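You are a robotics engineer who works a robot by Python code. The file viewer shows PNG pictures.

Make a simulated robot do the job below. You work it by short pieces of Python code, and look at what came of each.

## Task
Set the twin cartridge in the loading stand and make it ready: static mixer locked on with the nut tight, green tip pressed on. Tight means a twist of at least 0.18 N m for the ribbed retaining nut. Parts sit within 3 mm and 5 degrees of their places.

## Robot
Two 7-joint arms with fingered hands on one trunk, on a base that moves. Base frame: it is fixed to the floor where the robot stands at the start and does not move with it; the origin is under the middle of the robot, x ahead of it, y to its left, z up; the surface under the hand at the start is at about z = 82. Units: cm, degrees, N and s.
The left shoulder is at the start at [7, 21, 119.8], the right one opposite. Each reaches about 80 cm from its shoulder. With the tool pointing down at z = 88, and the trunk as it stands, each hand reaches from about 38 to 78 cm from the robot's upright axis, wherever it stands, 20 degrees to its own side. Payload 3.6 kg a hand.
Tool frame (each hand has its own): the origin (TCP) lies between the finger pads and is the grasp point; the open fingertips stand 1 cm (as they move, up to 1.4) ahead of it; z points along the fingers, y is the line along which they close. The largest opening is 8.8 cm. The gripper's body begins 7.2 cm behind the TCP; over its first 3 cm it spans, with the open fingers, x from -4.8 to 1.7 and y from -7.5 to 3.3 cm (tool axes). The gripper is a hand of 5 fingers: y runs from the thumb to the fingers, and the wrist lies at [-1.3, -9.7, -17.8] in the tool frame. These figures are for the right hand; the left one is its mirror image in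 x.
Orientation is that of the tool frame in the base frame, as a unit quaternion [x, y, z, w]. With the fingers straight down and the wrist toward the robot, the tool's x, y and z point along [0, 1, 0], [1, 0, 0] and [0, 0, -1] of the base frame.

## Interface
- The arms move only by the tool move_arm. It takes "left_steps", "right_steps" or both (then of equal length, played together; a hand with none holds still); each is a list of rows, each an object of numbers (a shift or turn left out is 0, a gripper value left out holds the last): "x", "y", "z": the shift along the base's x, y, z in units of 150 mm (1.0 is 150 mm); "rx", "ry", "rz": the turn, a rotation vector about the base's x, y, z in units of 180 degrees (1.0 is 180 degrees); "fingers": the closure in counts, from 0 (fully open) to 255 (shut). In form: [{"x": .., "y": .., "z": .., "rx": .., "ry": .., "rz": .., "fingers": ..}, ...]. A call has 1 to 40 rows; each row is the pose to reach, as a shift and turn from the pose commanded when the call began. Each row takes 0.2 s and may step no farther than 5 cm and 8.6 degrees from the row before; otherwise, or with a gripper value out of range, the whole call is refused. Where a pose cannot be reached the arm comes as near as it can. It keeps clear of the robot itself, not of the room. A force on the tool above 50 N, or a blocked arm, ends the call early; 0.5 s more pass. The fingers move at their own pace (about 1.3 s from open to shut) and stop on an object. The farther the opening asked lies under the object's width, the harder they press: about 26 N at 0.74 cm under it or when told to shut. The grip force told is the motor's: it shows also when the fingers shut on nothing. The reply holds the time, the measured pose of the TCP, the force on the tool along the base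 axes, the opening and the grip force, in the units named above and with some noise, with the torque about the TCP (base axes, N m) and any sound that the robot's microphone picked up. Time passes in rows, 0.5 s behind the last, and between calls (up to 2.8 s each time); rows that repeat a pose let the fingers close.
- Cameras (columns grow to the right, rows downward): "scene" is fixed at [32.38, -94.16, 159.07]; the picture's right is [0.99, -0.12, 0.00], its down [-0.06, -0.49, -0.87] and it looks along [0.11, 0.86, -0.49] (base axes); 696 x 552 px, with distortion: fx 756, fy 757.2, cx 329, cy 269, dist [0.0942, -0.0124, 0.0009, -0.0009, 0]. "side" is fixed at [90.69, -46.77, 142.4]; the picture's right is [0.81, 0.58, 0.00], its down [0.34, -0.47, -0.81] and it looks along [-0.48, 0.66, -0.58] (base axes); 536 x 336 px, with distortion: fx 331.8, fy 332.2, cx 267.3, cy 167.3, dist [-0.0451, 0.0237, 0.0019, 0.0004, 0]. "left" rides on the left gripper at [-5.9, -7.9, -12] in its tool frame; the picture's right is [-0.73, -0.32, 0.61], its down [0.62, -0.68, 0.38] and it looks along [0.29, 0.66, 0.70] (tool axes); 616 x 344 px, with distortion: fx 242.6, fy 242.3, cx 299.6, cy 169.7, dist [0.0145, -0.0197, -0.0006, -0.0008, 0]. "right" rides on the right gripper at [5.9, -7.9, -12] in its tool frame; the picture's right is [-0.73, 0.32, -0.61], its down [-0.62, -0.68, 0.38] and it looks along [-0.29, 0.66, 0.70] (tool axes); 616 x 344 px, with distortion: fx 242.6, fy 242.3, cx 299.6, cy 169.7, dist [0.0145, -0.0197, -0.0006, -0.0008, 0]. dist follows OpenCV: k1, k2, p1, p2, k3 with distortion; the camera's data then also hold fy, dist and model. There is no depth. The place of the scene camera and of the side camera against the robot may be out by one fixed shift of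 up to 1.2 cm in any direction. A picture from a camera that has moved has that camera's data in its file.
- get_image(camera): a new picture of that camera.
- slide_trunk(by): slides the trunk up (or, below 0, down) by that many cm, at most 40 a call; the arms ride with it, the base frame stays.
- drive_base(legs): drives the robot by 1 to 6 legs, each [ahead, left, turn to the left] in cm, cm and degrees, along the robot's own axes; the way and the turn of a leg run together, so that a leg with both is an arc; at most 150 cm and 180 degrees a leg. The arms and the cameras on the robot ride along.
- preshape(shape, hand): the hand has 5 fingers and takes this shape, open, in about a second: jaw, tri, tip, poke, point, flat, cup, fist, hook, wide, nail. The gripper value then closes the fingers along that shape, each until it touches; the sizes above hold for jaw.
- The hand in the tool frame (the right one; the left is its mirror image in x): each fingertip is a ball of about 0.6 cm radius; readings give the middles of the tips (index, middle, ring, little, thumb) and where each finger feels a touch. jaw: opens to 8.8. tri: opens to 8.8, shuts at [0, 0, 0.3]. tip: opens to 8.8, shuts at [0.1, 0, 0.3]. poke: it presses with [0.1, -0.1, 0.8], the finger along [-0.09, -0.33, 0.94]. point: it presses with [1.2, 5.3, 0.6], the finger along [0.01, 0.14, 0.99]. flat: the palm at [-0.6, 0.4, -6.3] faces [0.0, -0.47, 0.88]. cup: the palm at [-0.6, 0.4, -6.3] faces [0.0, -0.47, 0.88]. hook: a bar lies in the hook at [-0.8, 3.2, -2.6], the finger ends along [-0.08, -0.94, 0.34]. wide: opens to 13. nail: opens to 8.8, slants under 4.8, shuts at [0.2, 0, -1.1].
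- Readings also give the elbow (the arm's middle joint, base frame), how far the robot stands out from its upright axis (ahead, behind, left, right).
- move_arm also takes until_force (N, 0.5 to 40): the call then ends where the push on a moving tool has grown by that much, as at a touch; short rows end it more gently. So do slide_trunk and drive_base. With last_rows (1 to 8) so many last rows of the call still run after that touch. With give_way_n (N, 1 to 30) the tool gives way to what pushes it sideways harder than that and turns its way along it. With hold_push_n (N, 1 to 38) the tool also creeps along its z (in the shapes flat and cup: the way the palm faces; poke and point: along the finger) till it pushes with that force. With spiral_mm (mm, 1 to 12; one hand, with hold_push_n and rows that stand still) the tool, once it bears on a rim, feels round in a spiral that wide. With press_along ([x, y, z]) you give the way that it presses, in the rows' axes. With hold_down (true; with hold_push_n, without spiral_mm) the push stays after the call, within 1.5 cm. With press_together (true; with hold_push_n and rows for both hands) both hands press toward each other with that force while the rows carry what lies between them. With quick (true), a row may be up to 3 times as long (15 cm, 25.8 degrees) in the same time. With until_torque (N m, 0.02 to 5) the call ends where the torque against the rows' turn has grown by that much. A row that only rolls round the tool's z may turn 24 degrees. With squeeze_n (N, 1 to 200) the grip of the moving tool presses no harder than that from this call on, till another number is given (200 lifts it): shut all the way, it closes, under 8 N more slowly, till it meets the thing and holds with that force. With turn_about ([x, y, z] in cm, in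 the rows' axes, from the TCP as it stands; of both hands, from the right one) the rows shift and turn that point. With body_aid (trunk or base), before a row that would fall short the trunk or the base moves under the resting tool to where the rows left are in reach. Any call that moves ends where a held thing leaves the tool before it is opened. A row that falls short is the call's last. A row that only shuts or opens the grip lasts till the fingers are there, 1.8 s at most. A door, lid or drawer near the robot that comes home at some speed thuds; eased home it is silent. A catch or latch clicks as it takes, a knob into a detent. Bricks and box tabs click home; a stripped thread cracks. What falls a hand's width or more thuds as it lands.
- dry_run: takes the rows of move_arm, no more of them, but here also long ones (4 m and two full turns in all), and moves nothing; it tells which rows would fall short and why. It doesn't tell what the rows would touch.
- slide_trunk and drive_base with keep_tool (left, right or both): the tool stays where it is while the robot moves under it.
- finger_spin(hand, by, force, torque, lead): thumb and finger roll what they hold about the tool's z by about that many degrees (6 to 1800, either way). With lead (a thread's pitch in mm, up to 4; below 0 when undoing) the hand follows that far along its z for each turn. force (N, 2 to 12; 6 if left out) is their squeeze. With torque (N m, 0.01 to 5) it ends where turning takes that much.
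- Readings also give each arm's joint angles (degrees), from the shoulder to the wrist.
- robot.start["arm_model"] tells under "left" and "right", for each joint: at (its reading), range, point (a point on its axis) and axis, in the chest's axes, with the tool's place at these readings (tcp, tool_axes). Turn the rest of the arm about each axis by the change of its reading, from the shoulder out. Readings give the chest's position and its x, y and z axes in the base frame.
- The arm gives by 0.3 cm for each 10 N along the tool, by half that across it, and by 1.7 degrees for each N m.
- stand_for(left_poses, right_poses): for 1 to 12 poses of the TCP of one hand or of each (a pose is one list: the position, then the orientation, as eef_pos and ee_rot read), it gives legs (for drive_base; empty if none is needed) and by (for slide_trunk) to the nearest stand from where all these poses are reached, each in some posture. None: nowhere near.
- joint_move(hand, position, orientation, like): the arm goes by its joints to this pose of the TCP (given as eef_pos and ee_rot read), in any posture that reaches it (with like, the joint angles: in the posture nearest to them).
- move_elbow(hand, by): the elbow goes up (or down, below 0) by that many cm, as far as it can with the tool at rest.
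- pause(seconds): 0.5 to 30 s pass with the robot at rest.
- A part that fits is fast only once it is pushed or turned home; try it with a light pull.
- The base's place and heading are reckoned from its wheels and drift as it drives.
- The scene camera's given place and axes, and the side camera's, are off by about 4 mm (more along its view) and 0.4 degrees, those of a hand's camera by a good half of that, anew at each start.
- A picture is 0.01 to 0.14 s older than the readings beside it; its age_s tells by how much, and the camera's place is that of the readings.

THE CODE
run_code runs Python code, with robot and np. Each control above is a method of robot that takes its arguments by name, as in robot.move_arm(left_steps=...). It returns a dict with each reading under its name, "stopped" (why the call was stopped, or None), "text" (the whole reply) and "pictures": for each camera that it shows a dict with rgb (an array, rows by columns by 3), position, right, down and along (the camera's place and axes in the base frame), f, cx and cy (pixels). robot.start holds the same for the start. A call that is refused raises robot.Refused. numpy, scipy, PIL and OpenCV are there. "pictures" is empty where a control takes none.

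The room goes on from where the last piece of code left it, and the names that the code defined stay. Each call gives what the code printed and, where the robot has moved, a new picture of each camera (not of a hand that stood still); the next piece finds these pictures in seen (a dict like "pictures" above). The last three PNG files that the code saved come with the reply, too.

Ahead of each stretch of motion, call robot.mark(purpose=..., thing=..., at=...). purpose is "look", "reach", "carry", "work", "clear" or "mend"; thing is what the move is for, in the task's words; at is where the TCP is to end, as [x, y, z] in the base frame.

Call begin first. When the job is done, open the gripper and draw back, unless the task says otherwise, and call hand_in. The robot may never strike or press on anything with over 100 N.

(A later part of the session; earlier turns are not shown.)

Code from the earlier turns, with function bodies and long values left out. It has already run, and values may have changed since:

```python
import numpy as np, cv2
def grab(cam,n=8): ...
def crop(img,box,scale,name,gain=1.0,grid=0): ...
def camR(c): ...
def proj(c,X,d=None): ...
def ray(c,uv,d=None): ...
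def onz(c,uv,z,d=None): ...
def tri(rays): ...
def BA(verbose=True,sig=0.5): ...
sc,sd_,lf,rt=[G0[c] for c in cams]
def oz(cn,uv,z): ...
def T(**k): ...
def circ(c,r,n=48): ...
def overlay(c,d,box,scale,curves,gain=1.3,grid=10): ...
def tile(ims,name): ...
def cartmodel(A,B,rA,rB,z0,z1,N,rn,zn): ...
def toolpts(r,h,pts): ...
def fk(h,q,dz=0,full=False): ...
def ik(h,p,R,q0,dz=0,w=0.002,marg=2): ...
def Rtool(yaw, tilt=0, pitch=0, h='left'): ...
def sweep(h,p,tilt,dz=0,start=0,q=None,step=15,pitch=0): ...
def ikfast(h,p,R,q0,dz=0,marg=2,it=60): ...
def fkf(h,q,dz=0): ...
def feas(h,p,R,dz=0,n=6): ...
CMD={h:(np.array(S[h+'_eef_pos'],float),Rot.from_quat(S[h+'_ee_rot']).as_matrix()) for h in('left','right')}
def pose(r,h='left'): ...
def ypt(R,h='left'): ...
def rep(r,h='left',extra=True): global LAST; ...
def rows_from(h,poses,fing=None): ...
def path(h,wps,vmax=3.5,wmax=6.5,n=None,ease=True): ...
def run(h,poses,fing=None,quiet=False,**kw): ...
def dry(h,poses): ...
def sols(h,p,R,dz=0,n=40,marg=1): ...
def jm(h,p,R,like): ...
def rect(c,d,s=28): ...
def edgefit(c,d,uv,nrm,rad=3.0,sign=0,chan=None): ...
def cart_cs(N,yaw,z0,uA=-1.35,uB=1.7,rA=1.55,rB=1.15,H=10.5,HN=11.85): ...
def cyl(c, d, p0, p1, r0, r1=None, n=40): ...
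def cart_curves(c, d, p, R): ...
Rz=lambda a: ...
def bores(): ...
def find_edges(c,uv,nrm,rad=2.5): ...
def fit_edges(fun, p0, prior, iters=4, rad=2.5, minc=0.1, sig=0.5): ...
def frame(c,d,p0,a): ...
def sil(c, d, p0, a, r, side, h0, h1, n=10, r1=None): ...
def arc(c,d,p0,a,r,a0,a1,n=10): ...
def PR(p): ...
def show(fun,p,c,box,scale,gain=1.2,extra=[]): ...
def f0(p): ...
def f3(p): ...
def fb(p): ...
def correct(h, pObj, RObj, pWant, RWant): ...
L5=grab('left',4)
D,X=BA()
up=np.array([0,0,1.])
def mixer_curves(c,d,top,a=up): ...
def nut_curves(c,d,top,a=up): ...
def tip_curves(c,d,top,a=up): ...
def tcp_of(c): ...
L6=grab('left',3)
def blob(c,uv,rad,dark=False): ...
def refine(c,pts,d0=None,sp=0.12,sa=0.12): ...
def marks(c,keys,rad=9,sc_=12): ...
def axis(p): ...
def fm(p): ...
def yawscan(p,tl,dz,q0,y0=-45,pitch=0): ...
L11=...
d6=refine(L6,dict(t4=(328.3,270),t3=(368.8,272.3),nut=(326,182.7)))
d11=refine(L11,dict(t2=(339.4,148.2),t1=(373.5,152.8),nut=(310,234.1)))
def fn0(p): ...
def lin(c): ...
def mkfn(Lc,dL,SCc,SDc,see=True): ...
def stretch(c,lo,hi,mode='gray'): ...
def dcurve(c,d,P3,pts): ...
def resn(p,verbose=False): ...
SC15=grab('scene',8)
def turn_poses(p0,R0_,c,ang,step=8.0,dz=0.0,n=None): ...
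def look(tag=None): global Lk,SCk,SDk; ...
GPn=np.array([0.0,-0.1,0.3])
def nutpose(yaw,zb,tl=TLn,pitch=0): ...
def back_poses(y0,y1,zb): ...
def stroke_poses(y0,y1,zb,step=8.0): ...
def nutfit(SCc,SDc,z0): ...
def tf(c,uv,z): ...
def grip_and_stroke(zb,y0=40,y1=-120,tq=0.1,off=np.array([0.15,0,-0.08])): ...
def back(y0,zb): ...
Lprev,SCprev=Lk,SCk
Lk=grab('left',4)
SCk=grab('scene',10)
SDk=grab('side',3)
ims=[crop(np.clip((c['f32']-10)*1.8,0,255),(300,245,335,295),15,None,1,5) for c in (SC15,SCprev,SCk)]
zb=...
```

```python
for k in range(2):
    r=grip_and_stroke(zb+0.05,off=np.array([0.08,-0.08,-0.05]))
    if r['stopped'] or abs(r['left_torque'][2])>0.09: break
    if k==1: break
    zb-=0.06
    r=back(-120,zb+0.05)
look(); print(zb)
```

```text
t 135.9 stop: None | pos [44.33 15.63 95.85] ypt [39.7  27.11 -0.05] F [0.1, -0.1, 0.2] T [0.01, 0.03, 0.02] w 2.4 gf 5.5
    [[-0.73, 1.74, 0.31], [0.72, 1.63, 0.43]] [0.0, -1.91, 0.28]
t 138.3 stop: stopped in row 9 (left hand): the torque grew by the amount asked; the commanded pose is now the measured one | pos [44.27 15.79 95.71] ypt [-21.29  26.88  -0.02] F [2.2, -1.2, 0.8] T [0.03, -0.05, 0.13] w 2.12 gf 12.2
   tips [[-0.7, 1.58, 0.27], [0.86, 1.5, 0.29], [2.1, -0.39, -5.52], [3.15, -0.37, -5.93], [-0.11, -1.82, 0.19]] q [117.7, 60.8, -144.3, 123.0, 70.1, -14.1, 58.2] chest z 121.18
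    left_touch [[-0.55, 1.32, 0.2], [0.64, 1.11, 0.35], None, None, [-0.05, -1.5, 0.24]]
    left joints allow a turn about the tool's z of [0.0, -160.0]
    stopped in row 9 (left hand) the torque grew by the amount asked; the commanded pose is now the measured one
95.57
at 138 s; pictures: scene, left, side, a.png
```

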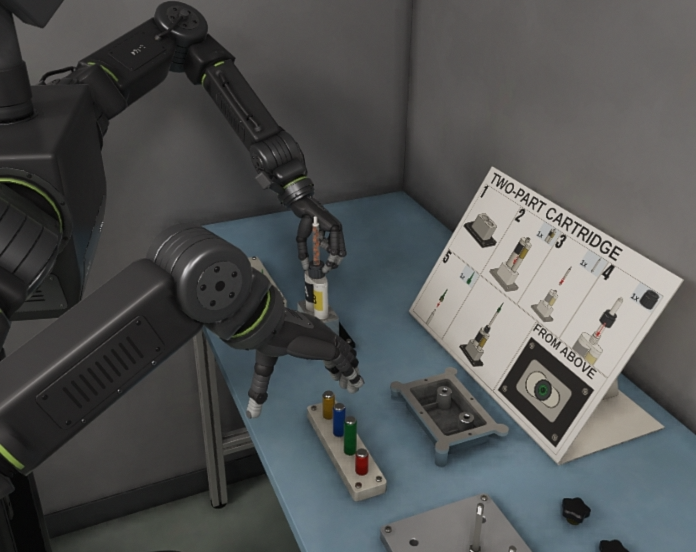

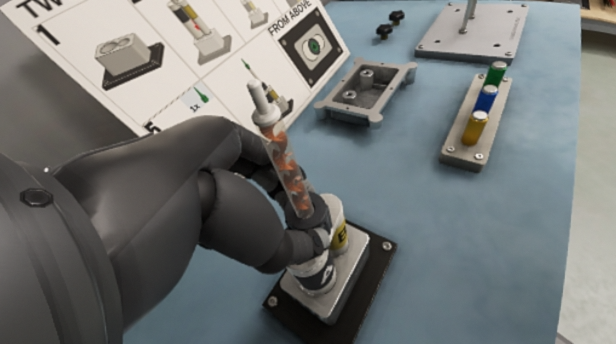

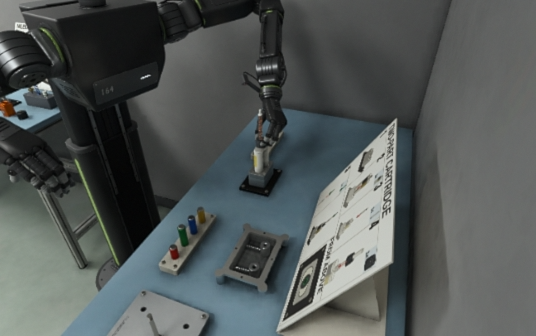

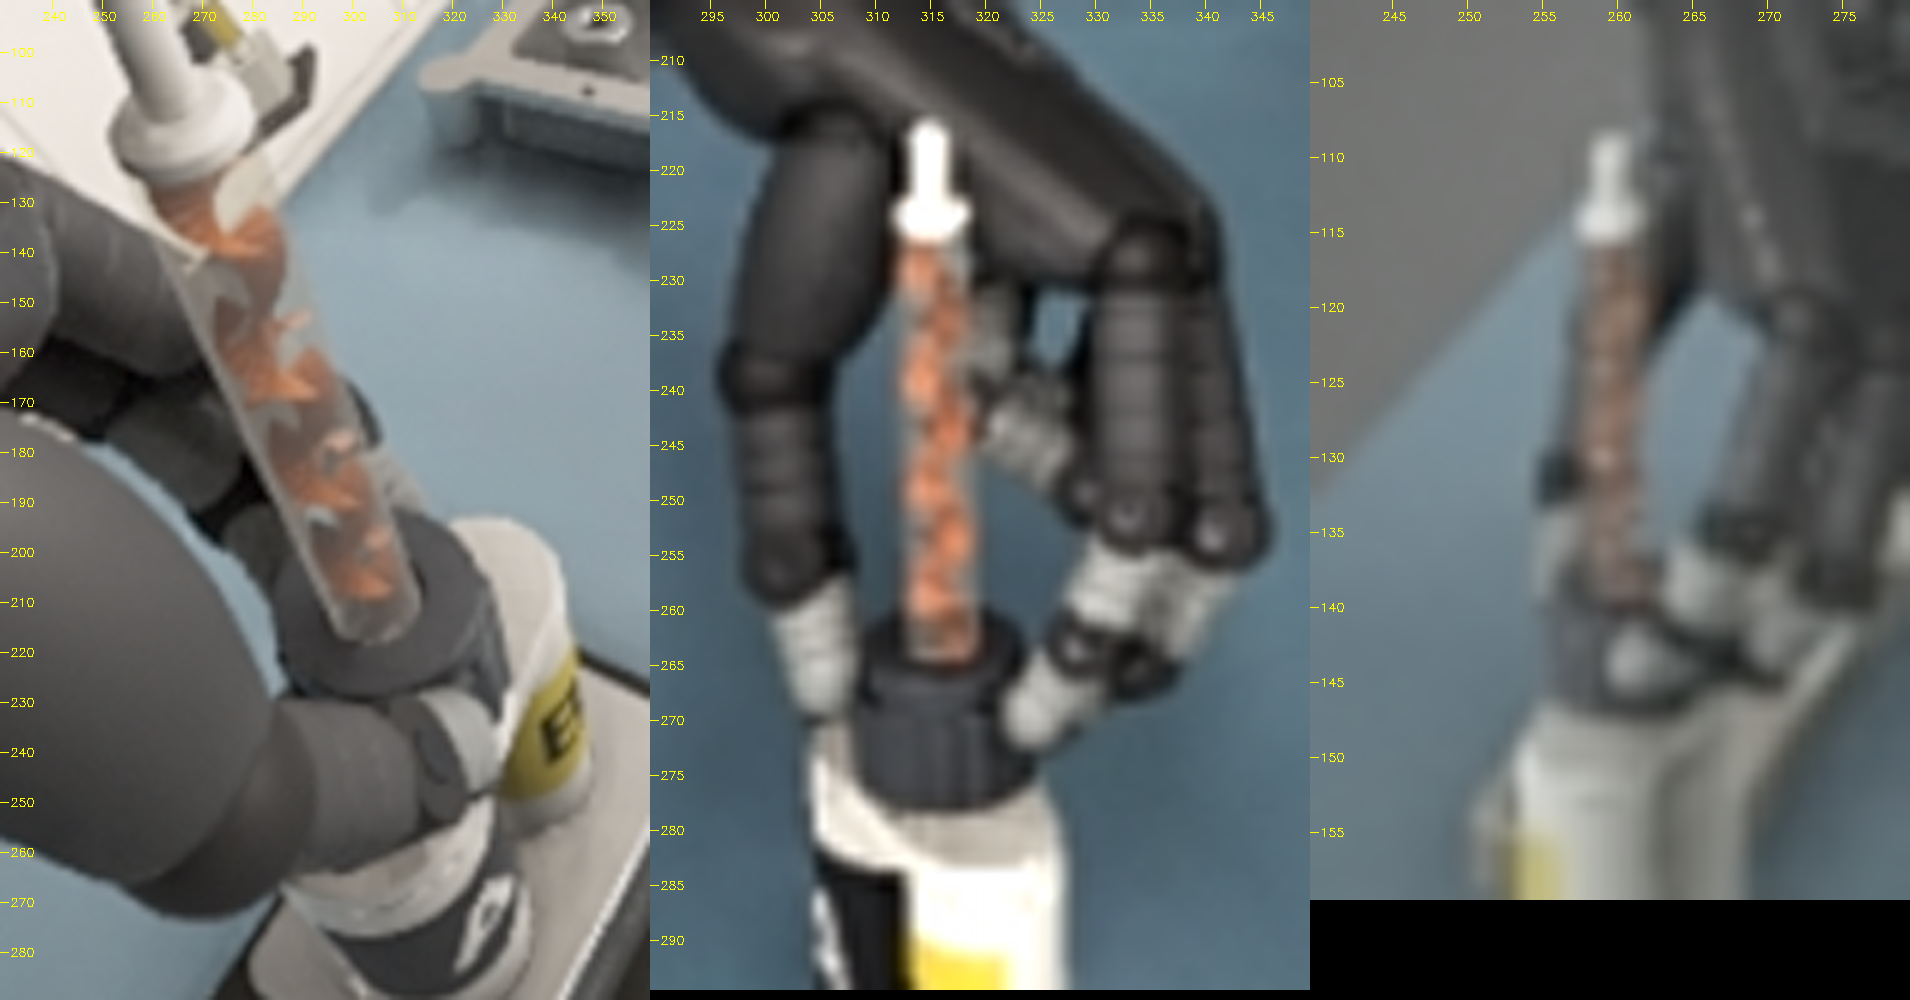

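```python
p0,R0c=CMD['left']; c=(p0+R0c@GPn)
pp=turn_poses(p0,R0c,c,-36,2.0)
pp=[(p+np.array([0.1,-0.08,-0.02])*min(1,(k+1)/3),R) for k,(p,R) in enumerate(pp)]
r=run('left',pp,until_torque=0.12,squeeze_n=20)
print(r['text'].split('right_eef')[0])
look()
```

```text
t 142.2 stop: stopped in row 11 (left hand): the torque grew by the amount asked; the commanded pose is now the measured one | pos [44.49 15.69 95.64] ypt [-40.2   26.91  -0.26] F [-1.3, -1.0, 2.3] T [0.01, -0.04, 0.25] w 1.87 gf 20.2
   tips [[-0.7, 1.48, 0.28], [0.86, 1.5, 0.29], [2.1, -0.39, -5.52], [3.15, -0.37, -5.93], [-0.1, -1.7, 0.21]] q [99.8, 63.1, -121.5, 112.6, 118.0, -29.0, -5.2] chest z 121.36
    left_touch [[-0.49, 1.26, 0.18], [0.75, 1.27, 0.36], None, None, [0.0, -1.38, 0.21]]
    left joints allow a turn about the tool's z of [80.0, -10.0]
    stopped in row 11 (left hand) the torque grew by the amount asked; the commanded pose is now the measured one
time_s: 142.2
left_eef_pos: [44.49, 15.69, 95.64]
left_ee_rot: [0.882, 0.41, -0.212, 0.096]
left_wrist_force: [-1.3, -1.0, 2.3]
left_torque: [0.01, -0.04, 0.25]
left_gripper_width: 1.87
left_finger_force: 20.2
left_shape: tri
left_fingertips: [[-0.7, 1.48, 0.28], [0.86, 1.5, 0.29], [2.1, -0.39, -5.52], [3.15, -0.37, -5.93], [-0.1, -1.7, 0.21]]
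left_touch: [[-0.49, 1.26, 0.18], [0.75, 1.27, 0.36], -, -, [0.0, -1.38, 0.21]]
left_joint angles: [99.8, 63.1, -121.5, 112.6, 118.0, -29.0, -5.2]
left_elbow: [22.78, 47.18, 122.58]
at 142 s; pictures: scene, left, side, a.png
```

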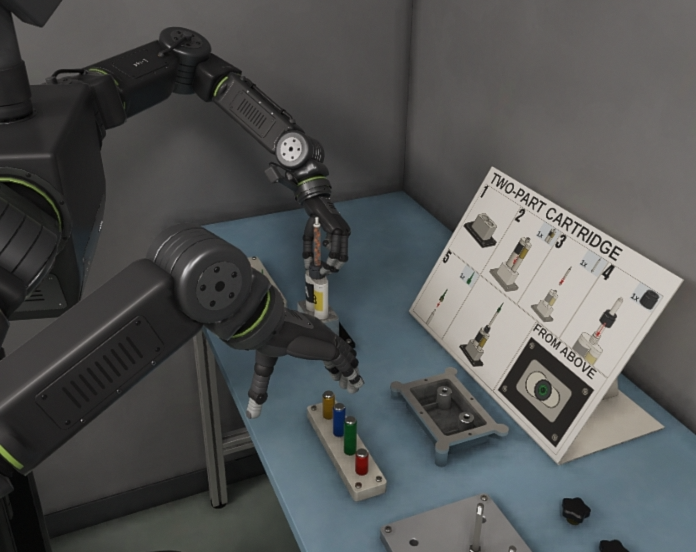

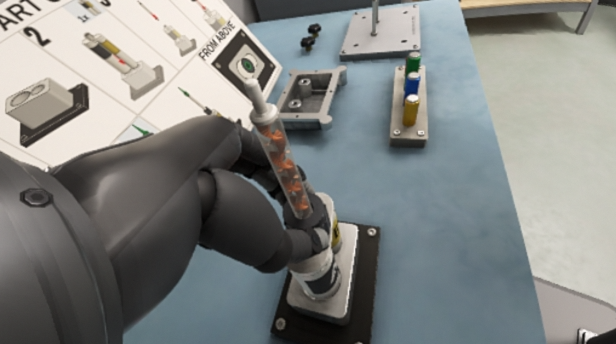

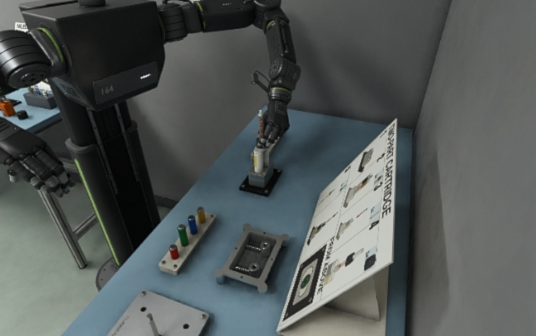

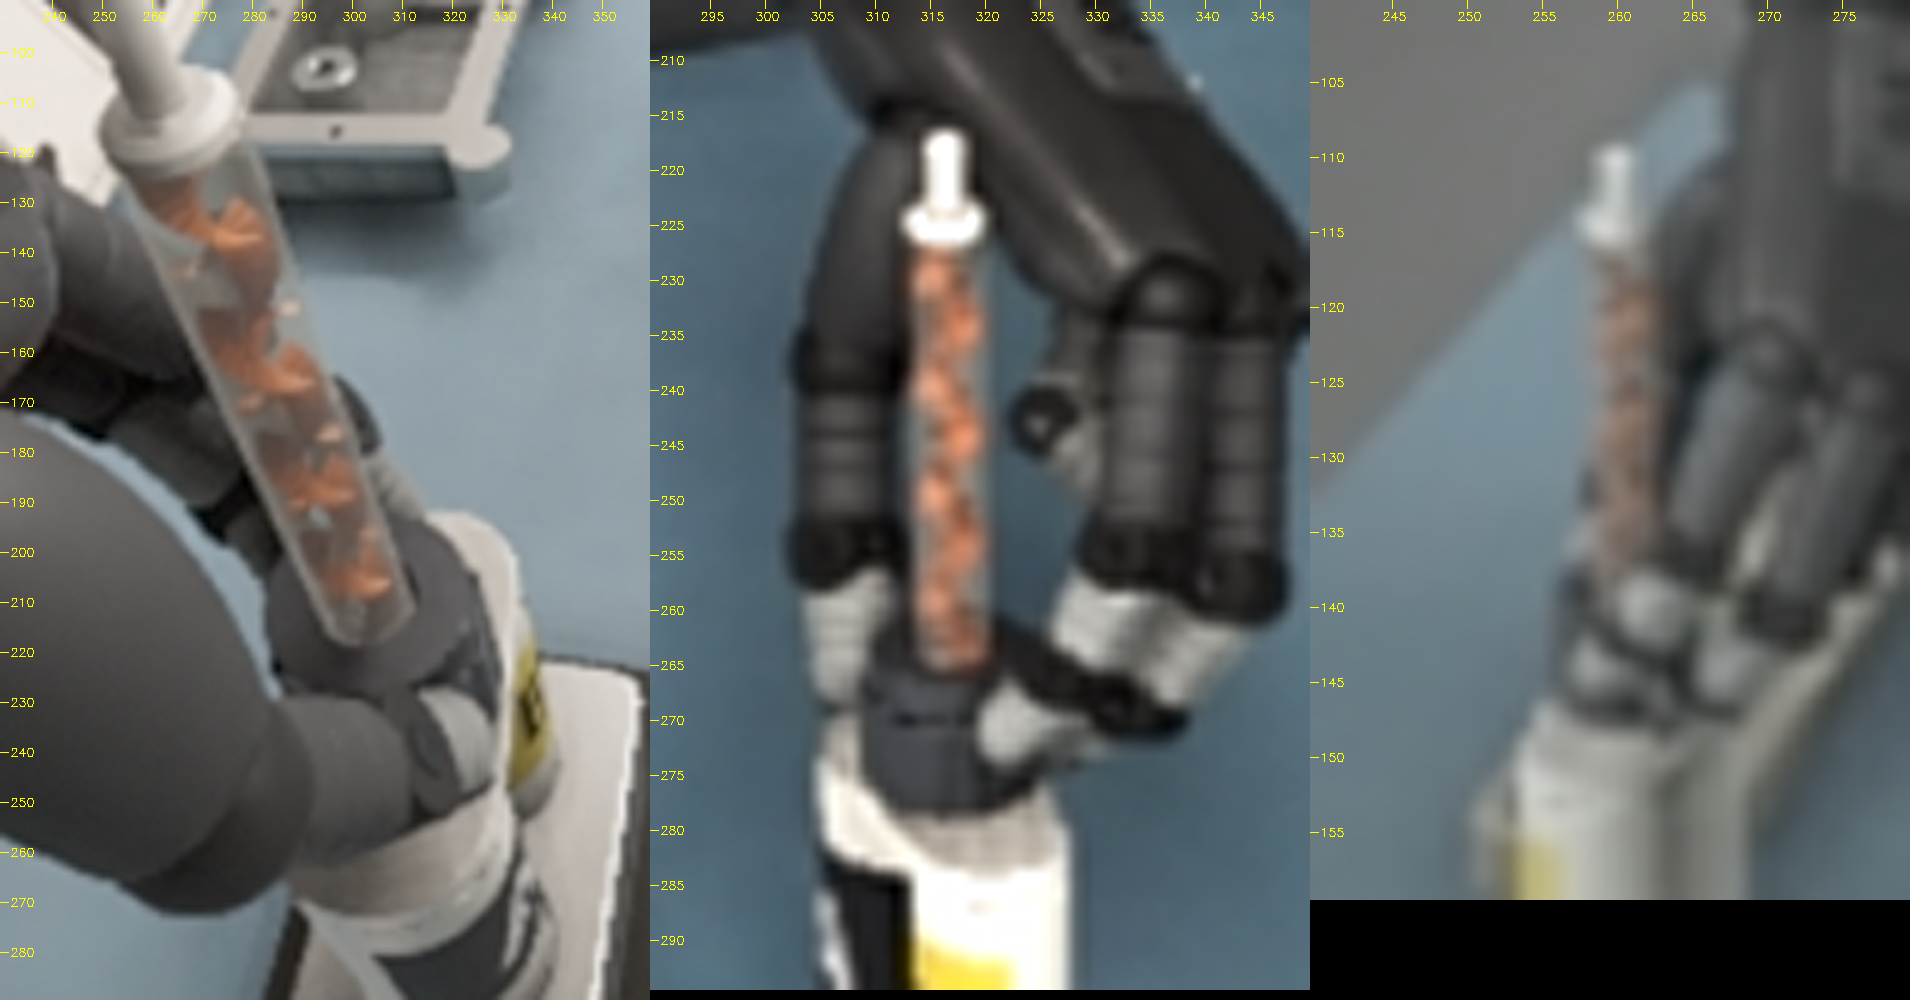

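```python
p0,R0c=CMD['left']
e=R0c[:,0].copy(); e[2]=0; e/=np.linalg.norm(e)
GTP=X['gt'].copy(); print(GTP)
yawT=-12; Rt_=Rtool(yawT); GPt=np.array([0.03,-0.05,0.3])
tT=np.array([GTP[0],GTP[1],85.1])-Rt_@GPt; preT=tT+[0,0,4.6]
pp=path('left',[(p0+0.6*e+[0,0,0.8],R0c),(p0+4.5*e+[0,0,1.6],R0c),([42.5,25.5,96.5],Rtool(-28,16)),([36.5,29.5,93],Rtool(-15,3)),(preT,Rt_)],vmax=2.6)
d=dry('left',pp+[(tT,Rt_)])
for p,R in pp: print(p,ypt(R))
```

```text
[35.26 29.91 88.16]
every row is in reach
left fingertips at the last pose, as now bent (base frame): [[36.6, 28.8, 85.2], [36.9, 30.3, 85.2], [35.3, 31.9, 91.0], [35.5, 32.9, 91.5], [33.6, 30.1, 85.3]]
[45.01 16.29 96.53] [-40.2   26.91  -0.26]
[46.3  17.48 97.01] [-40.2   26.91  -0.26]
[47.39 19.1  97.24] [-40.2   26.91  -0.26]
[46.77 20.94 97.17] [-38.62  25.52  -0.28]
[45.14 22.99 96.96] [-34.45  21.83  -0.22]
[43.14 24.92 96.63] [-29.5   17.38  -0.03]
[41.29 26.52 96.13] [-25.29  13.41  -0.03]
[39.25 27.97 95.2 ] [-20.98   9.08  -0.07]
[37.49 29.04 94.01] [-17.24   5.26  -0.04]
[36.35 29.55 92.78] [-14.64   2.64   0.  ]
[35.68 29.8  91.31] [-13.     1.     0.03]
[35.3  29.87 90.  ] [-12.   0.  -0.]
at 142 s; pictures: scene, side
```

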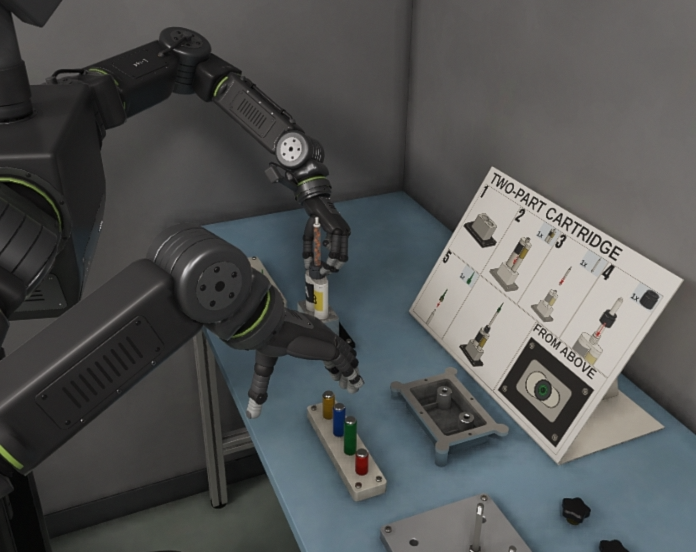

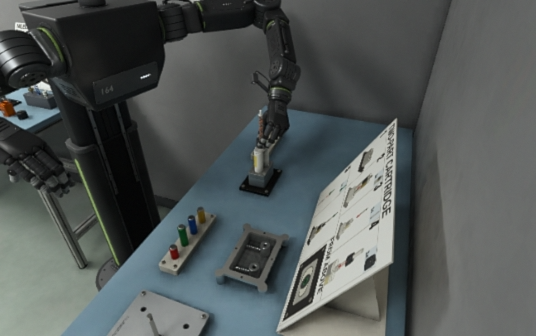

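```python
robot.mark(purpose='clear',thing='retaining nut',at=[float(v) for v in p0+4.5*e+[0,0,1.6]])
r=run('left',[CMD['left']],fing=[135],quiet=True)
robot.mark(purpose='reach',thing='green tip',at=[float(v) for v in tT])
n=len(pp); r=run('left',pp+[pp[-1]],fing=[135]*5+list(np.linspace(138,170,n-4)))
L16=grab('left',4); SC16=grab('scene',8); SD16=grab('side',6)
d=D['left']
tile([overlay(L16,d,(280,160,420,300),8,tip_curves(L16,d,X['gt'])+[(X[k][None],(255,255,0)) for k in('t1','t2','t3','t4')],1.3)],'a.png')
tile([crop(SC16['f32'],(295,205,345,325),9,None,1.2,5),crop(SD16['f32'],(240,100,285,195),11,None,1.2,5)],'b.png')
```

```text
t 143.9 stop: None | pos [44.51 15.69 95.63] ypt [-40.45  26.91  -0.2 ] F [-0.4, 0.1, -0.7] T [0.01, 0.0, -0.03] w 4.13 gf 0.1
t 147.0 stop: None | pos [35.15 29.88 90.14] ypt [-12.18  -0.09   0.07] F [-0.6, -0.9, 0.3] T [0.02, 0.07, 0.02] w 2.98 gf 0.0
   tips [[-0.83, 2.1, 0.41], [0.68, 2.15, 0.34], [2.17, -0.61, -4.72], [3.0, -0.68, -5.22], [0.0, -2.2, 0.24]] q [98.8, 95.4, -133.4, 139.2, 29.2, -42.6, 56.6] chest z 121.78
    left joints allow a turn about the tool's z of [20.0, -20.0]
at 147 s; pictures: scene, left, side, a.png, b.png
```

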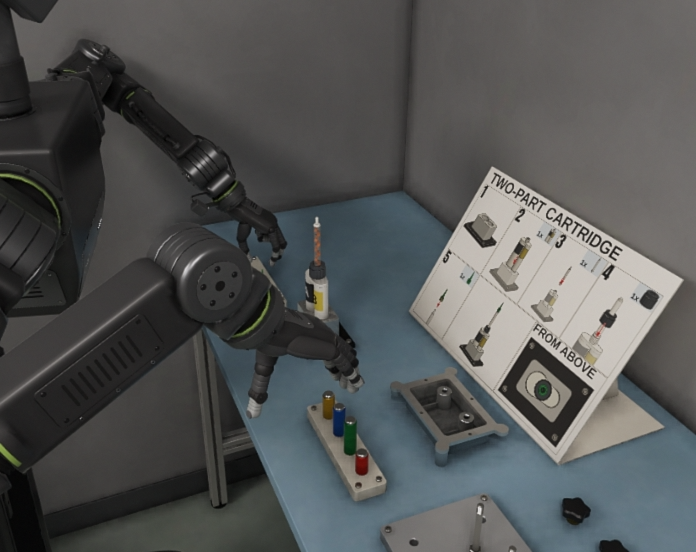

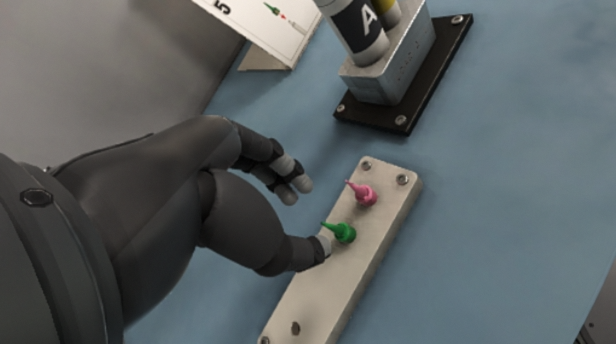

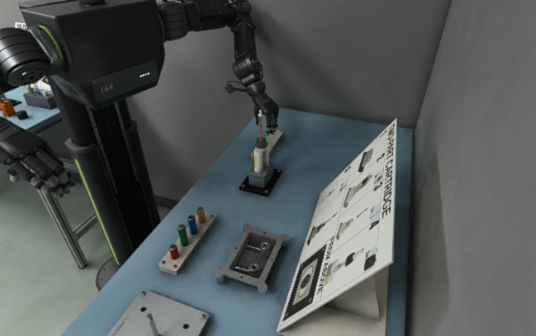

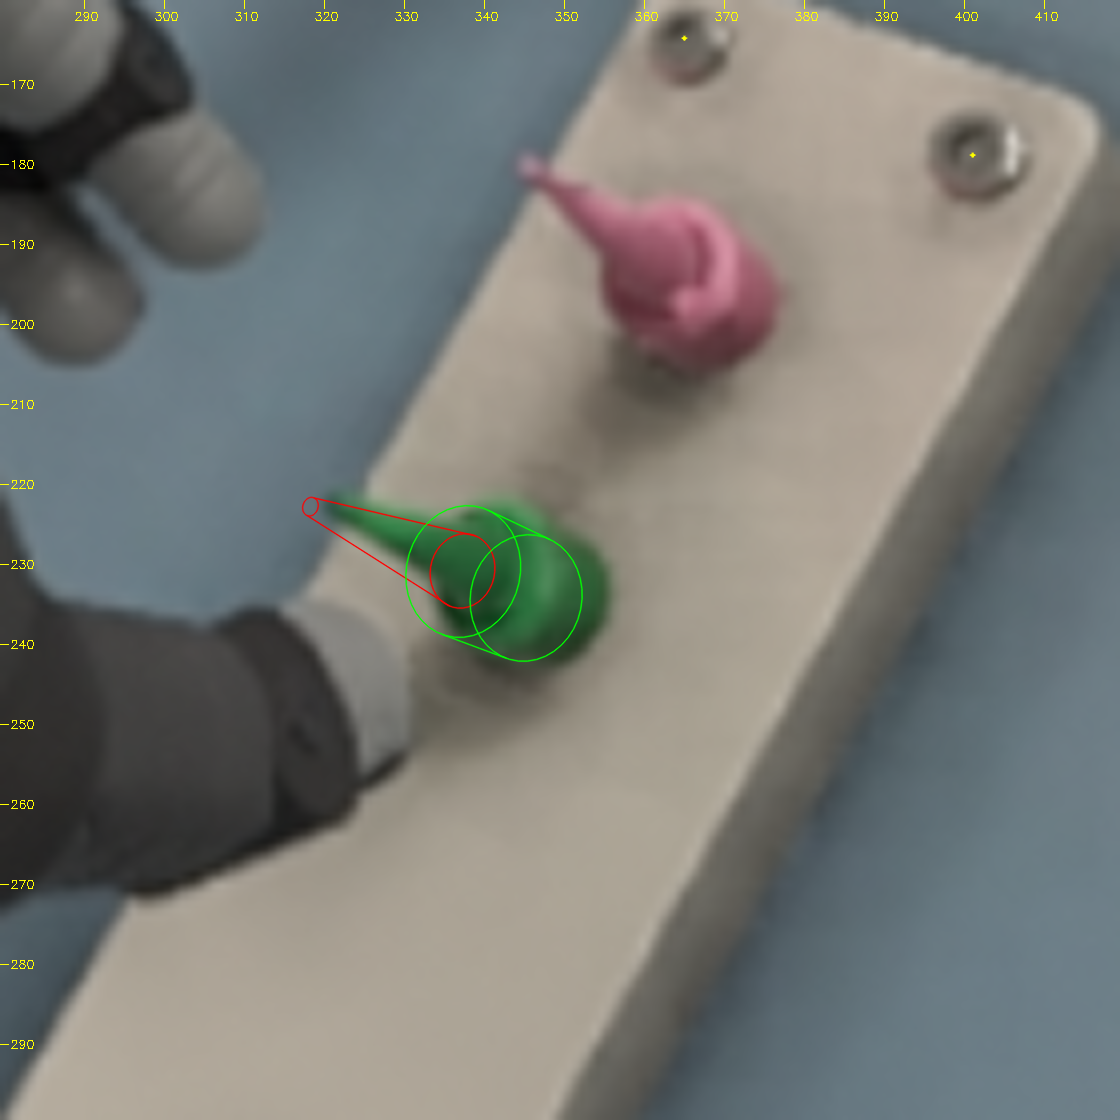

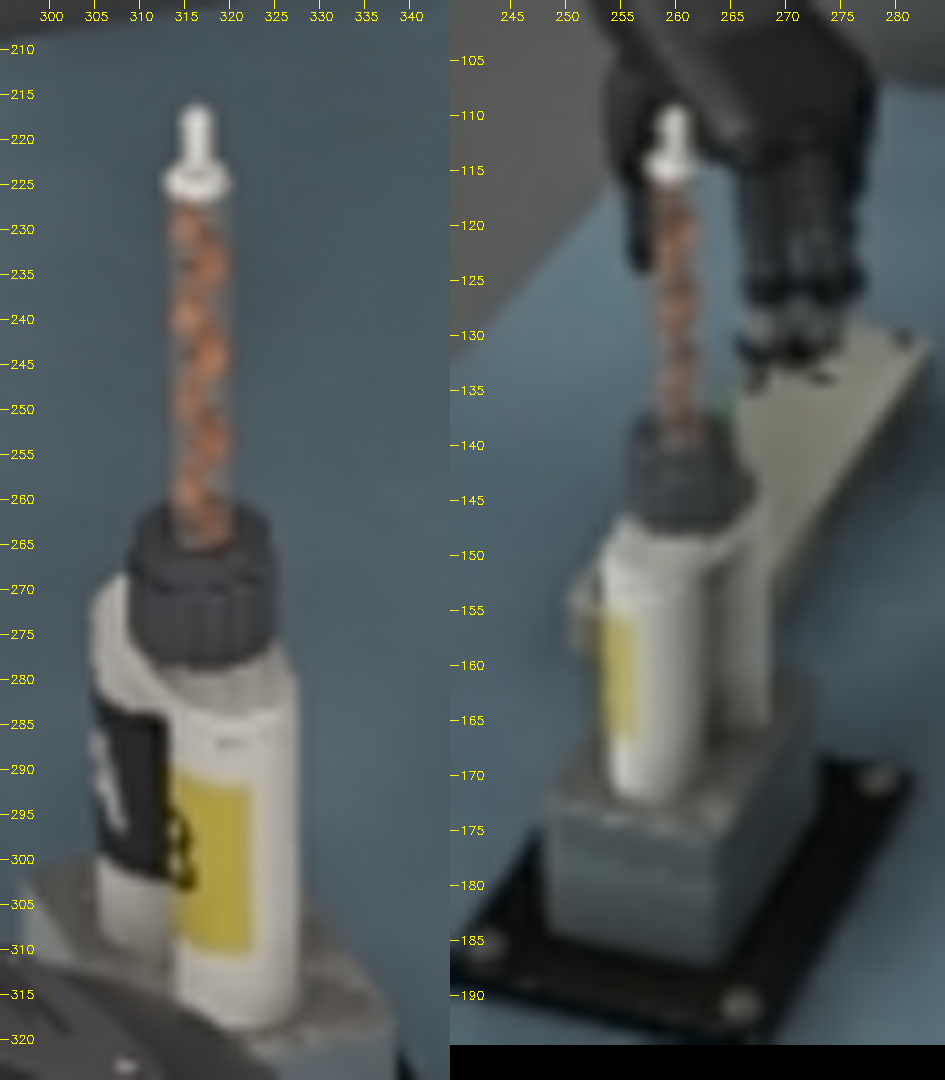

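```python
d16=refine(L16,dict(t2=(365.3,164.5),t1=(401.3,178.8)))
def ft0(p):
    o=p[:3];a=up; rh,hh,rc,L,r1=p[3:8]; out=[]  # o: bottom centre
    for c,d in((L5,D['left']),(L6,d6),(L11,d11),(L16,d16)):
        out+=[arc(c,d,o,a,rh,-70,80,12),sil(c,d,o,a,rh,1,0.1,hh-0.1,4),sil(c,d,o,a,rh,-1,0.1,hh-0.1,4)]
        out+=[sil(c,d,o,a,rc+(r1-rc)*(2.6-hh)/(L-hh),s,2.6,3.5,6,rc+(r1-rc)*(3.5-hh)/(L-hh)) for s in(1,-1)]+[arc(c,d,o+hh*a,a,rh,95,125,4),arc(c,d,o+hh*a,a,rh,235,265,4)]
    c,d=sc,D['scene']; out+=[arc(c,d,o,a,rh,-80,60,8),sil(c,d,o,a,rh,1,0.1,hh-0.1,4),sil(c,d,o,a,rh,-1,0.1,hh-0.1,4)]
    return out
pt,sd,per=fit_edges(ft0,[35.26,29.86,84.2,0.68,1.25,0.4,3.9,0.08],np.array([.3,.3,.1,.1,.3,.1,.1,.05]),minc=0.05,iters=5); print(pt,sd); print(np.array([x if x is not None else np.nan for x in per]))
def gcrop(c,d):
    u=proj(c,pt[:3]+[0,0,1.5],d)[0]; x,y=int(u[0]),int(u[1]); return show(ft0,pt,c,(x-22,y-24,x+22,y+24),9)
tile([gcrop(c,d) for c,d in((L5,D['left']),(L6,d6),(L11,d11),(L16,d16))],'a.png')
```

```text
refine [-0.02 -0.01 -0.01 -0.01  0.01 -0.01] [-0.03 -0.17  0.01  0.14]
[35.29 29.85 84.06  0.7   1.06  0.37  3.89  0.07] [0.01 0.01 0.03 0.01 0.06 0.04 0.1  0.02]
[-0.33 -0.    0.06 -0.29 -0.27 -0.06  0.14 -0.42 -0.39 -0.22 -0.38 -0.58  0.55  0.45  0.25  0.09  0.2   0.08  0.35  0.59 -0.33  0.53  0.03 -0.03  0.35  0.05
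 -0.44 -0.65 -0.03 -0.18 -0.06]
at 147 s; pictures: a.png
```

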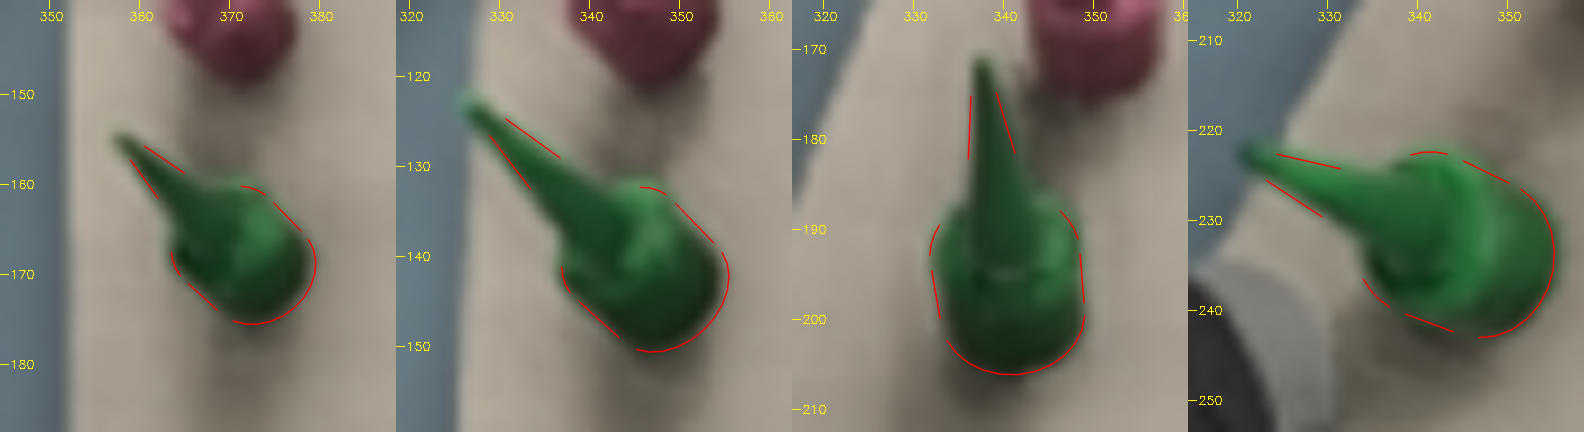

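```python
print(CMD['left'][0],tcp_of(L16)[0])
tT=np.array([35.29,29.85,84.85])-Rt_@GPt+[0.05,0,-0.02]
pp=path('left',[(tT,Rt_)],vmax=1.0,ease=False); n=len(pp)
r=run('left',pp,fing=list(np.linspace(170,180,n)),until_force=3,quiet=True)
L17=grab('left',3)
tips=[((tcp_of(L17)[0]+tcp_of(L17)[1]@np.array(t))[None],(0,255,255)) for t in r['left_fingertips']]
def tipm(c,d,o,a=up): return cyl(c,d,o+1.1*a,o+3.9*a,0.37,0.07)+[(k,(0,255,0)) for k in cyl(c,d,o,o+1.1*a,0.7)]
tile([overlay(L17,D['left'],(250,160,360,270),9,tipm(L17,D['left'],pt[:3])+tips,1.3)],'a.png')
pT,RT_=tcp_of(L17); print(pT,RT_.T@(np.array([35.29,29.85,84.85])-pT))
```

```text
[35.3  29.87 90.  ] [35.17 29.76 90.03]
t 149.5 stop: None | pos [35.18 29.85 85.24] ypt [-12.18   0.07   0.09] F [0.8, 0.0, -0.5] T [-0.01, -0.01, 0.0] w 2.57 gf 0.0
[35.26 29.71 85.13] [0.14 0.   0.28]
at 150 s; pictures: scene, left, side, a.png
```

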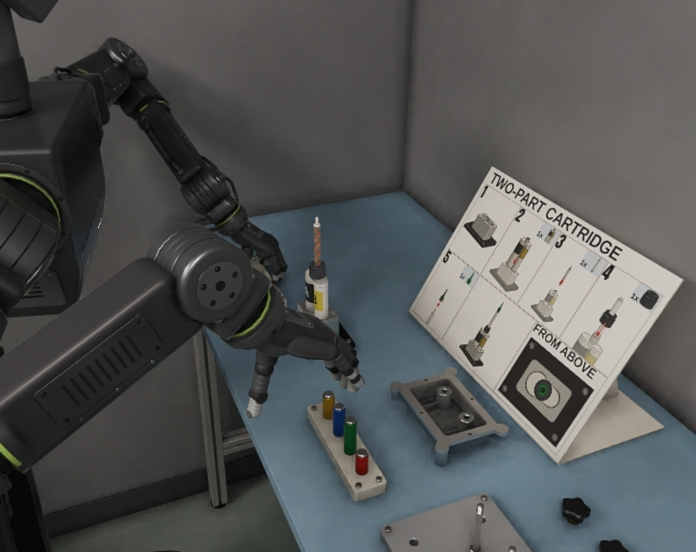

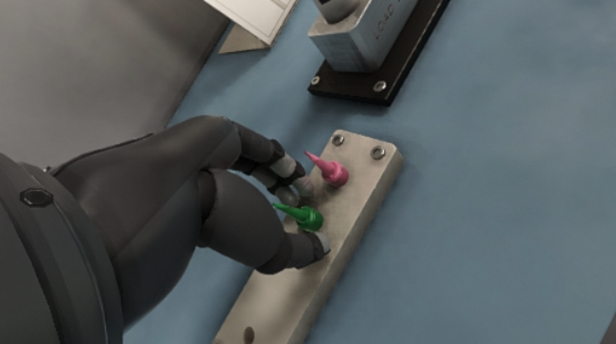

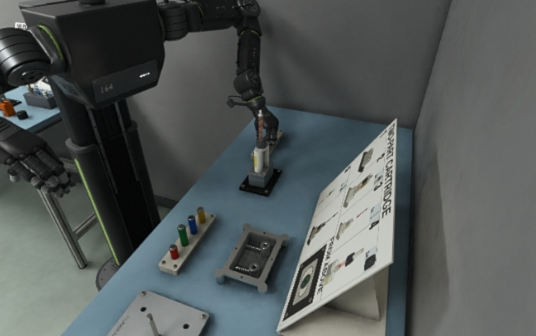

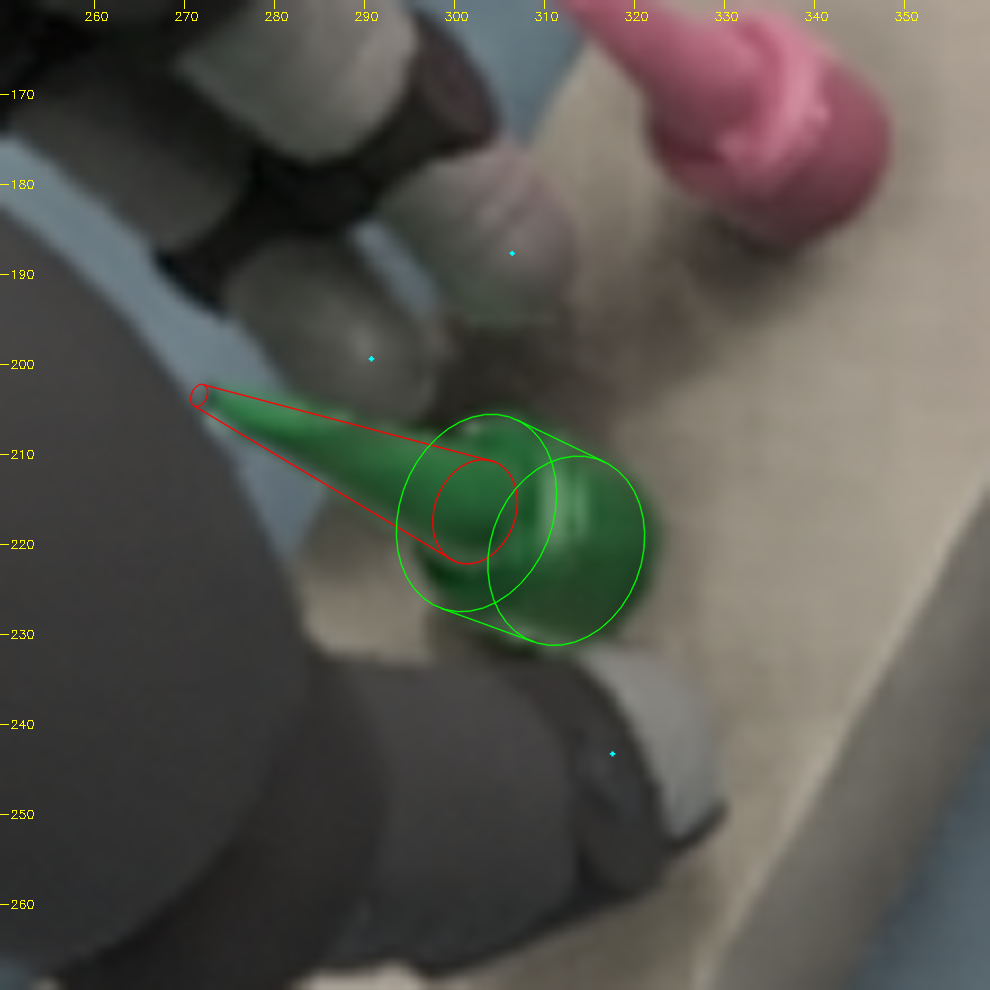

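```python
r=run('left',[CMD['left']],fing=[255],squeeze_n=14)
L18=grab('left',3)
tile([overlay(L18,D['left'],(250,160,360,270),9,tipm(L18,D['left'],pt[:3]),1.3)],'a.png')
MTOP=tri([ray(SC16,(316.35,217.1),D['scene']),ray(SD16,(259.9,109.9),D['side'])]); print(MTOP)
p0=CMD['left'][0]; Rh=Rtool(-40)
hov=np.array([MTOP[0],MTOP[1],107.3])
pp=[(p0+[0,0,k],Rt_) for k in(0.4,1.2,2.4)]
CMD_save=CMD['left']; CMD['left']=pp[-1]
pp2=path('left',[(p0+[0.2,0,8],Rtool(-16)),([38,25.5,104.5],Rtool(-30)),([42,19,108.0],Rtool(-38)),(hov,Rh)],vmax=3.2); CMD['left']=CMD_save
d=dry('left',pp+pp2+[(hov-[0,0,k],Rh) for k in(1.5,3)])
```

```text
t 150.9 stop: None | pos [35.17 29.86 85.23] ypt [-12.18   0.07   0.09] F [0.2, 0.9, 0.5] T [0.02, 0.03, -0.02] w 0.7 gf 9.2
   tips [[-0.69, 0.58, 0.35], [0.82, 0.89, 0.3], [2.08, -0.61, -4.91], [3.0, -0.69, -5.33], [0.05, -0.94, 0.22]] q [92.7, 87.2, -138.4, 133.0, 12.2, -37.7, 73.6] chest z 121.78
    left_mean force [0.11, -0.13, 0.11]
    left_touch [[-0.42, 0.32, 0.28], [0.58, 0.69, 0.29], None, None, [-0.05, -0.57, 0.24]]
    right_mean force [-0.11, 0.02, 0.05]
    left joints allow a turn about the tool's z of [10.0, -50.0]
[ 44.2   15.46 105.23]
every row is in reach
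left fingertips at the last pose, as now bent (base frame): [[44.1, 14.5, 104.1], [45.3, 15.4, 104.1], [45.0, 17.4, 109.3], [45.5, 18.1, 109.8], [43.4, 16.0, 104.2]]
at 151 s; pictures: scene, left, side, a.png
```

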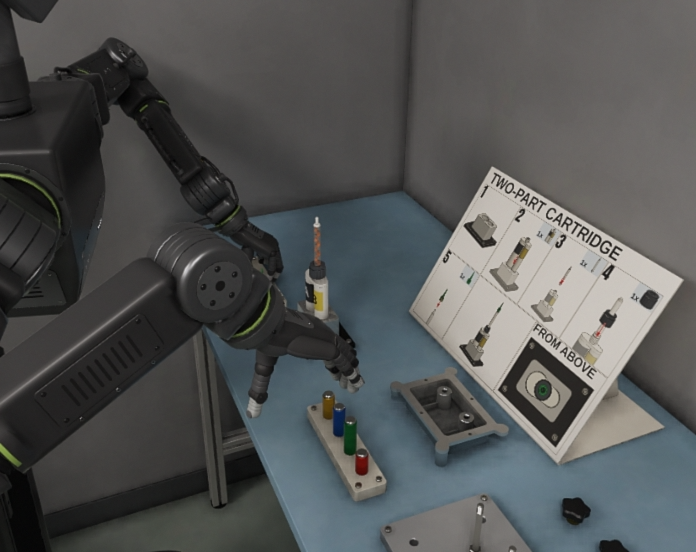

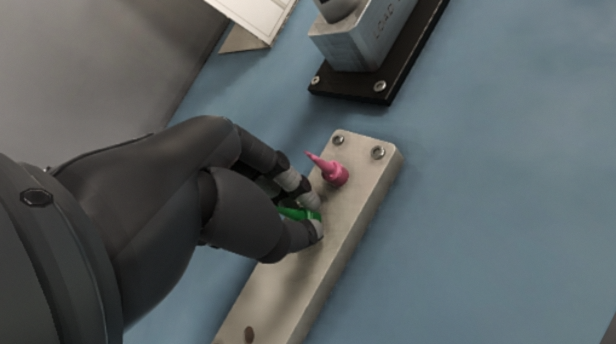

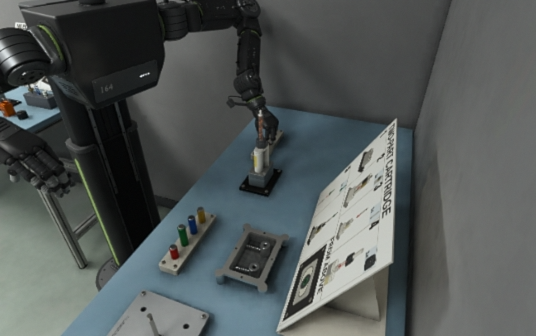

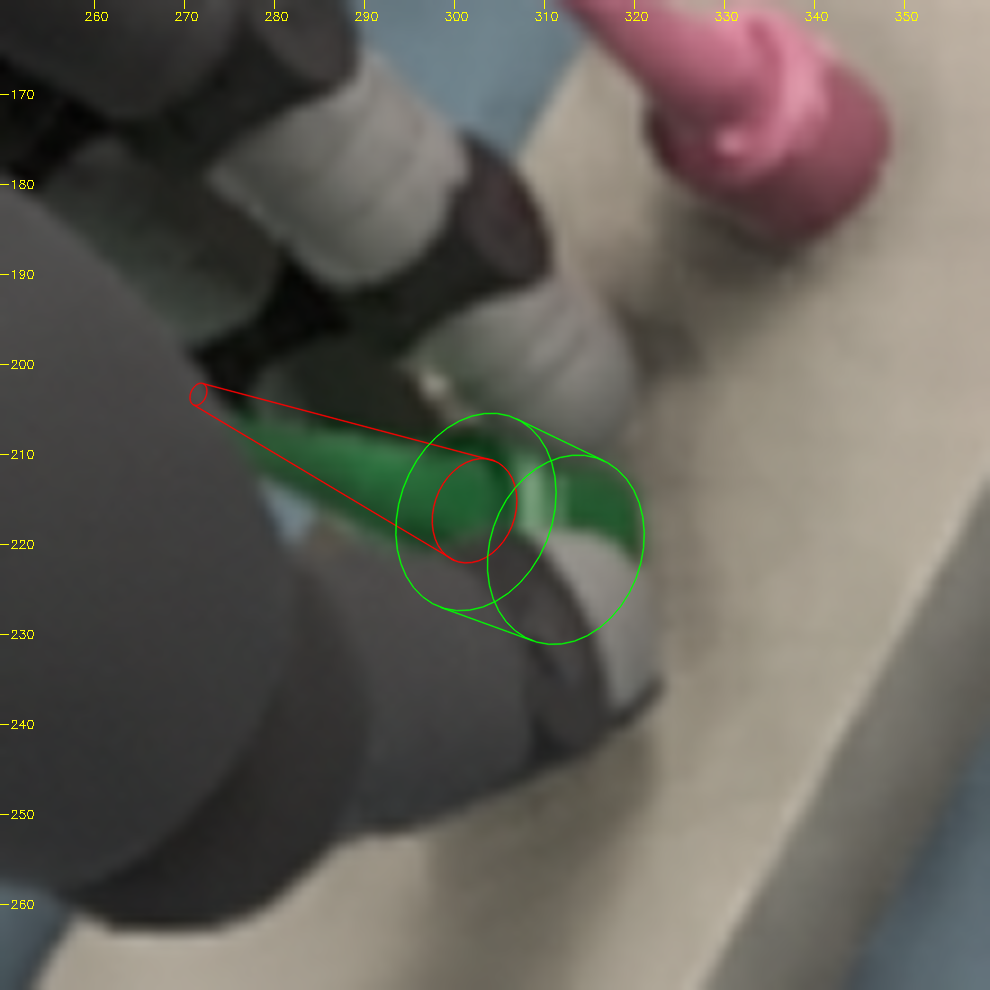

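```python
Rh=Rtool(-14)
CMD_save=CMD['left']; CMD['left']=pp[-1]
pp2=path('left',[(p0+[0.2,0,8],Rt_),([38,25.5,104.5],Rtool(-13)),([42,19,108.0],Rh),(hov,Rh)],vmax=3.2); CMD['left']=CMD_save
d=dry('left',pp+pp2+[(hov-[0,0,k],Rh) for k in(1.5,3)])
if 'short' not in d['text']:
    robot.mark(purpose='carry',thing='green tip',at=[float(hov[0]),float(hov[1]),105.2])
    r=run('left',pp+pp2+[pp2[-1]]*2)
    L19=grab('left',4); SC19=grab('scene',10); SD19=grab('side',8)
    tile([crop(L19['f32'],(265,185,365,265),12,None,1.3,5)],'a.png')
    tile([crop(SC19['f32'],(298,180,338,235),18,None,1.4,5),crop(SD19['f32'],(245,85,275,122),26,None,1.4,5)],'b.png')
```

```text
left hand would fall short: row 8, 9, 10, 11 (row 8: joint 4 at its end (1 is at the shoulder); short by 3.4 cm and 0.0 degrees; another posture of the arm reaches the last pose; with body_aid the robot looks for a place from which the rows are in reach)
left fingertips at the last pose, as now bent (base frame): [[44.5, 14.6, 104.1], [45.2, 15.9, 104.1], [44.1, 17.6, 109.3], [44.2, 18.5, 109.8], [43.2, 15.6, 104.2]]
at 151 s; pictures: scene, side
```

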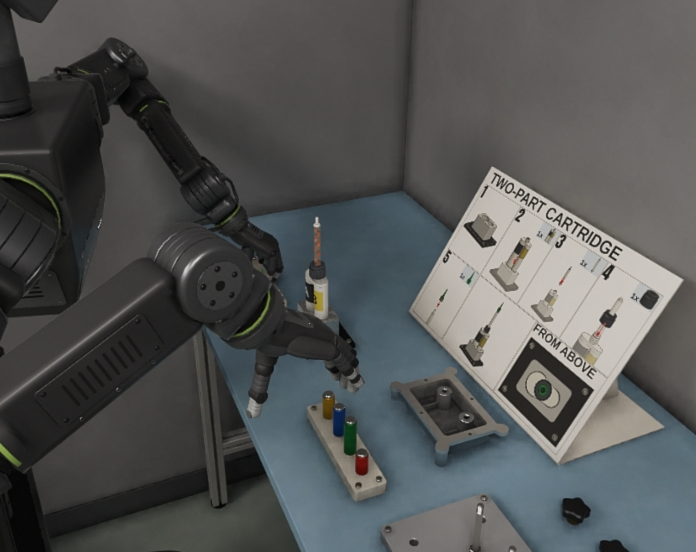

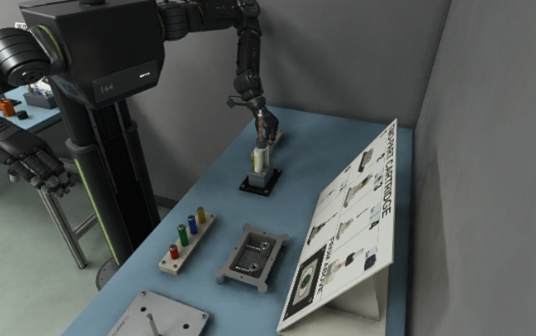

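```python
Rh=Rtool(-18)
CMD_save=CMD['left']; CMD['left']=pp[-1]
pp2=path('left',[(p0+[1.5,0,6.5],Rtool(-14)),([42,26.5,101],Rtool(-18)),([44.1,20,107.7],Rh),(hov,Rh)],vmax=3.2); CMD['left']=CMD_save
d=dry('left',pp+pp2+[(hov-[0,0,k],Rh) for k in(1.5,3)])
if 'short' not in d['text']:
    robot.mark(purpose='carry',thing='green tip',at=[float(hov[0]),float(hov[1]),105.2])
    r=run('left',pp+pp2+[pp2[-1]]*2)
    L19=grab('left',4); SC19=grab('scene',10); SD19=grab('side',8)
    tile([crop(L19['f32'],(265,185,365,265),12,None,1.3,5)],'a.png')
    tile([crop(SC19['f32'],(298,180,338,235),18,None,1.4,5),crop(SD19['f32'],(245,85,275,122),26,None,1.4,5)],'b.png')
```

```text
every row is in reach
left fingertips at the last pose, as now bent (base frame): [[44.5, 14.5, 104.1], [45.2, 15.9, 104.1], [44.2, 17.6, 109.3], [44.4, 18.5, 109.8], [43.2, 15.7, 104.2]]
t 154.6 stop: None | pos [ 44.03  15.52 107.34] ypt [-18.14  -0.2   -0.28] F [-0.4, -0.8, -0.2] T [0.0, 0.03, -0.03] w 0.44 gf 14.5
   tips [[-0.72, 0.44, 0.33], [0.82, 0.85, 0.41], [2.01, -0.37, -5.52], [3.16, -0.39, -5.95], [0.02, -0.89, 0.2]] q [107.3, 61.3, -100.7, 134.7, 67.1, -67.4, 61.5] chest z 121.47
    left_mean force [0.45, -0.25, -0.38]
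    left_touch [[-0.35, 0.39, 0.18], [0.53, 0.71, 0.43], None, None, [-0.01, -0.51, 0.17]]
    right_mean force [-0.2, 0.26, -0.02]
    left joints allow a turn about the tool's z of [130.0, -120.0]
at 155 s; pictures: scene, left, side, a.png, b.png
```

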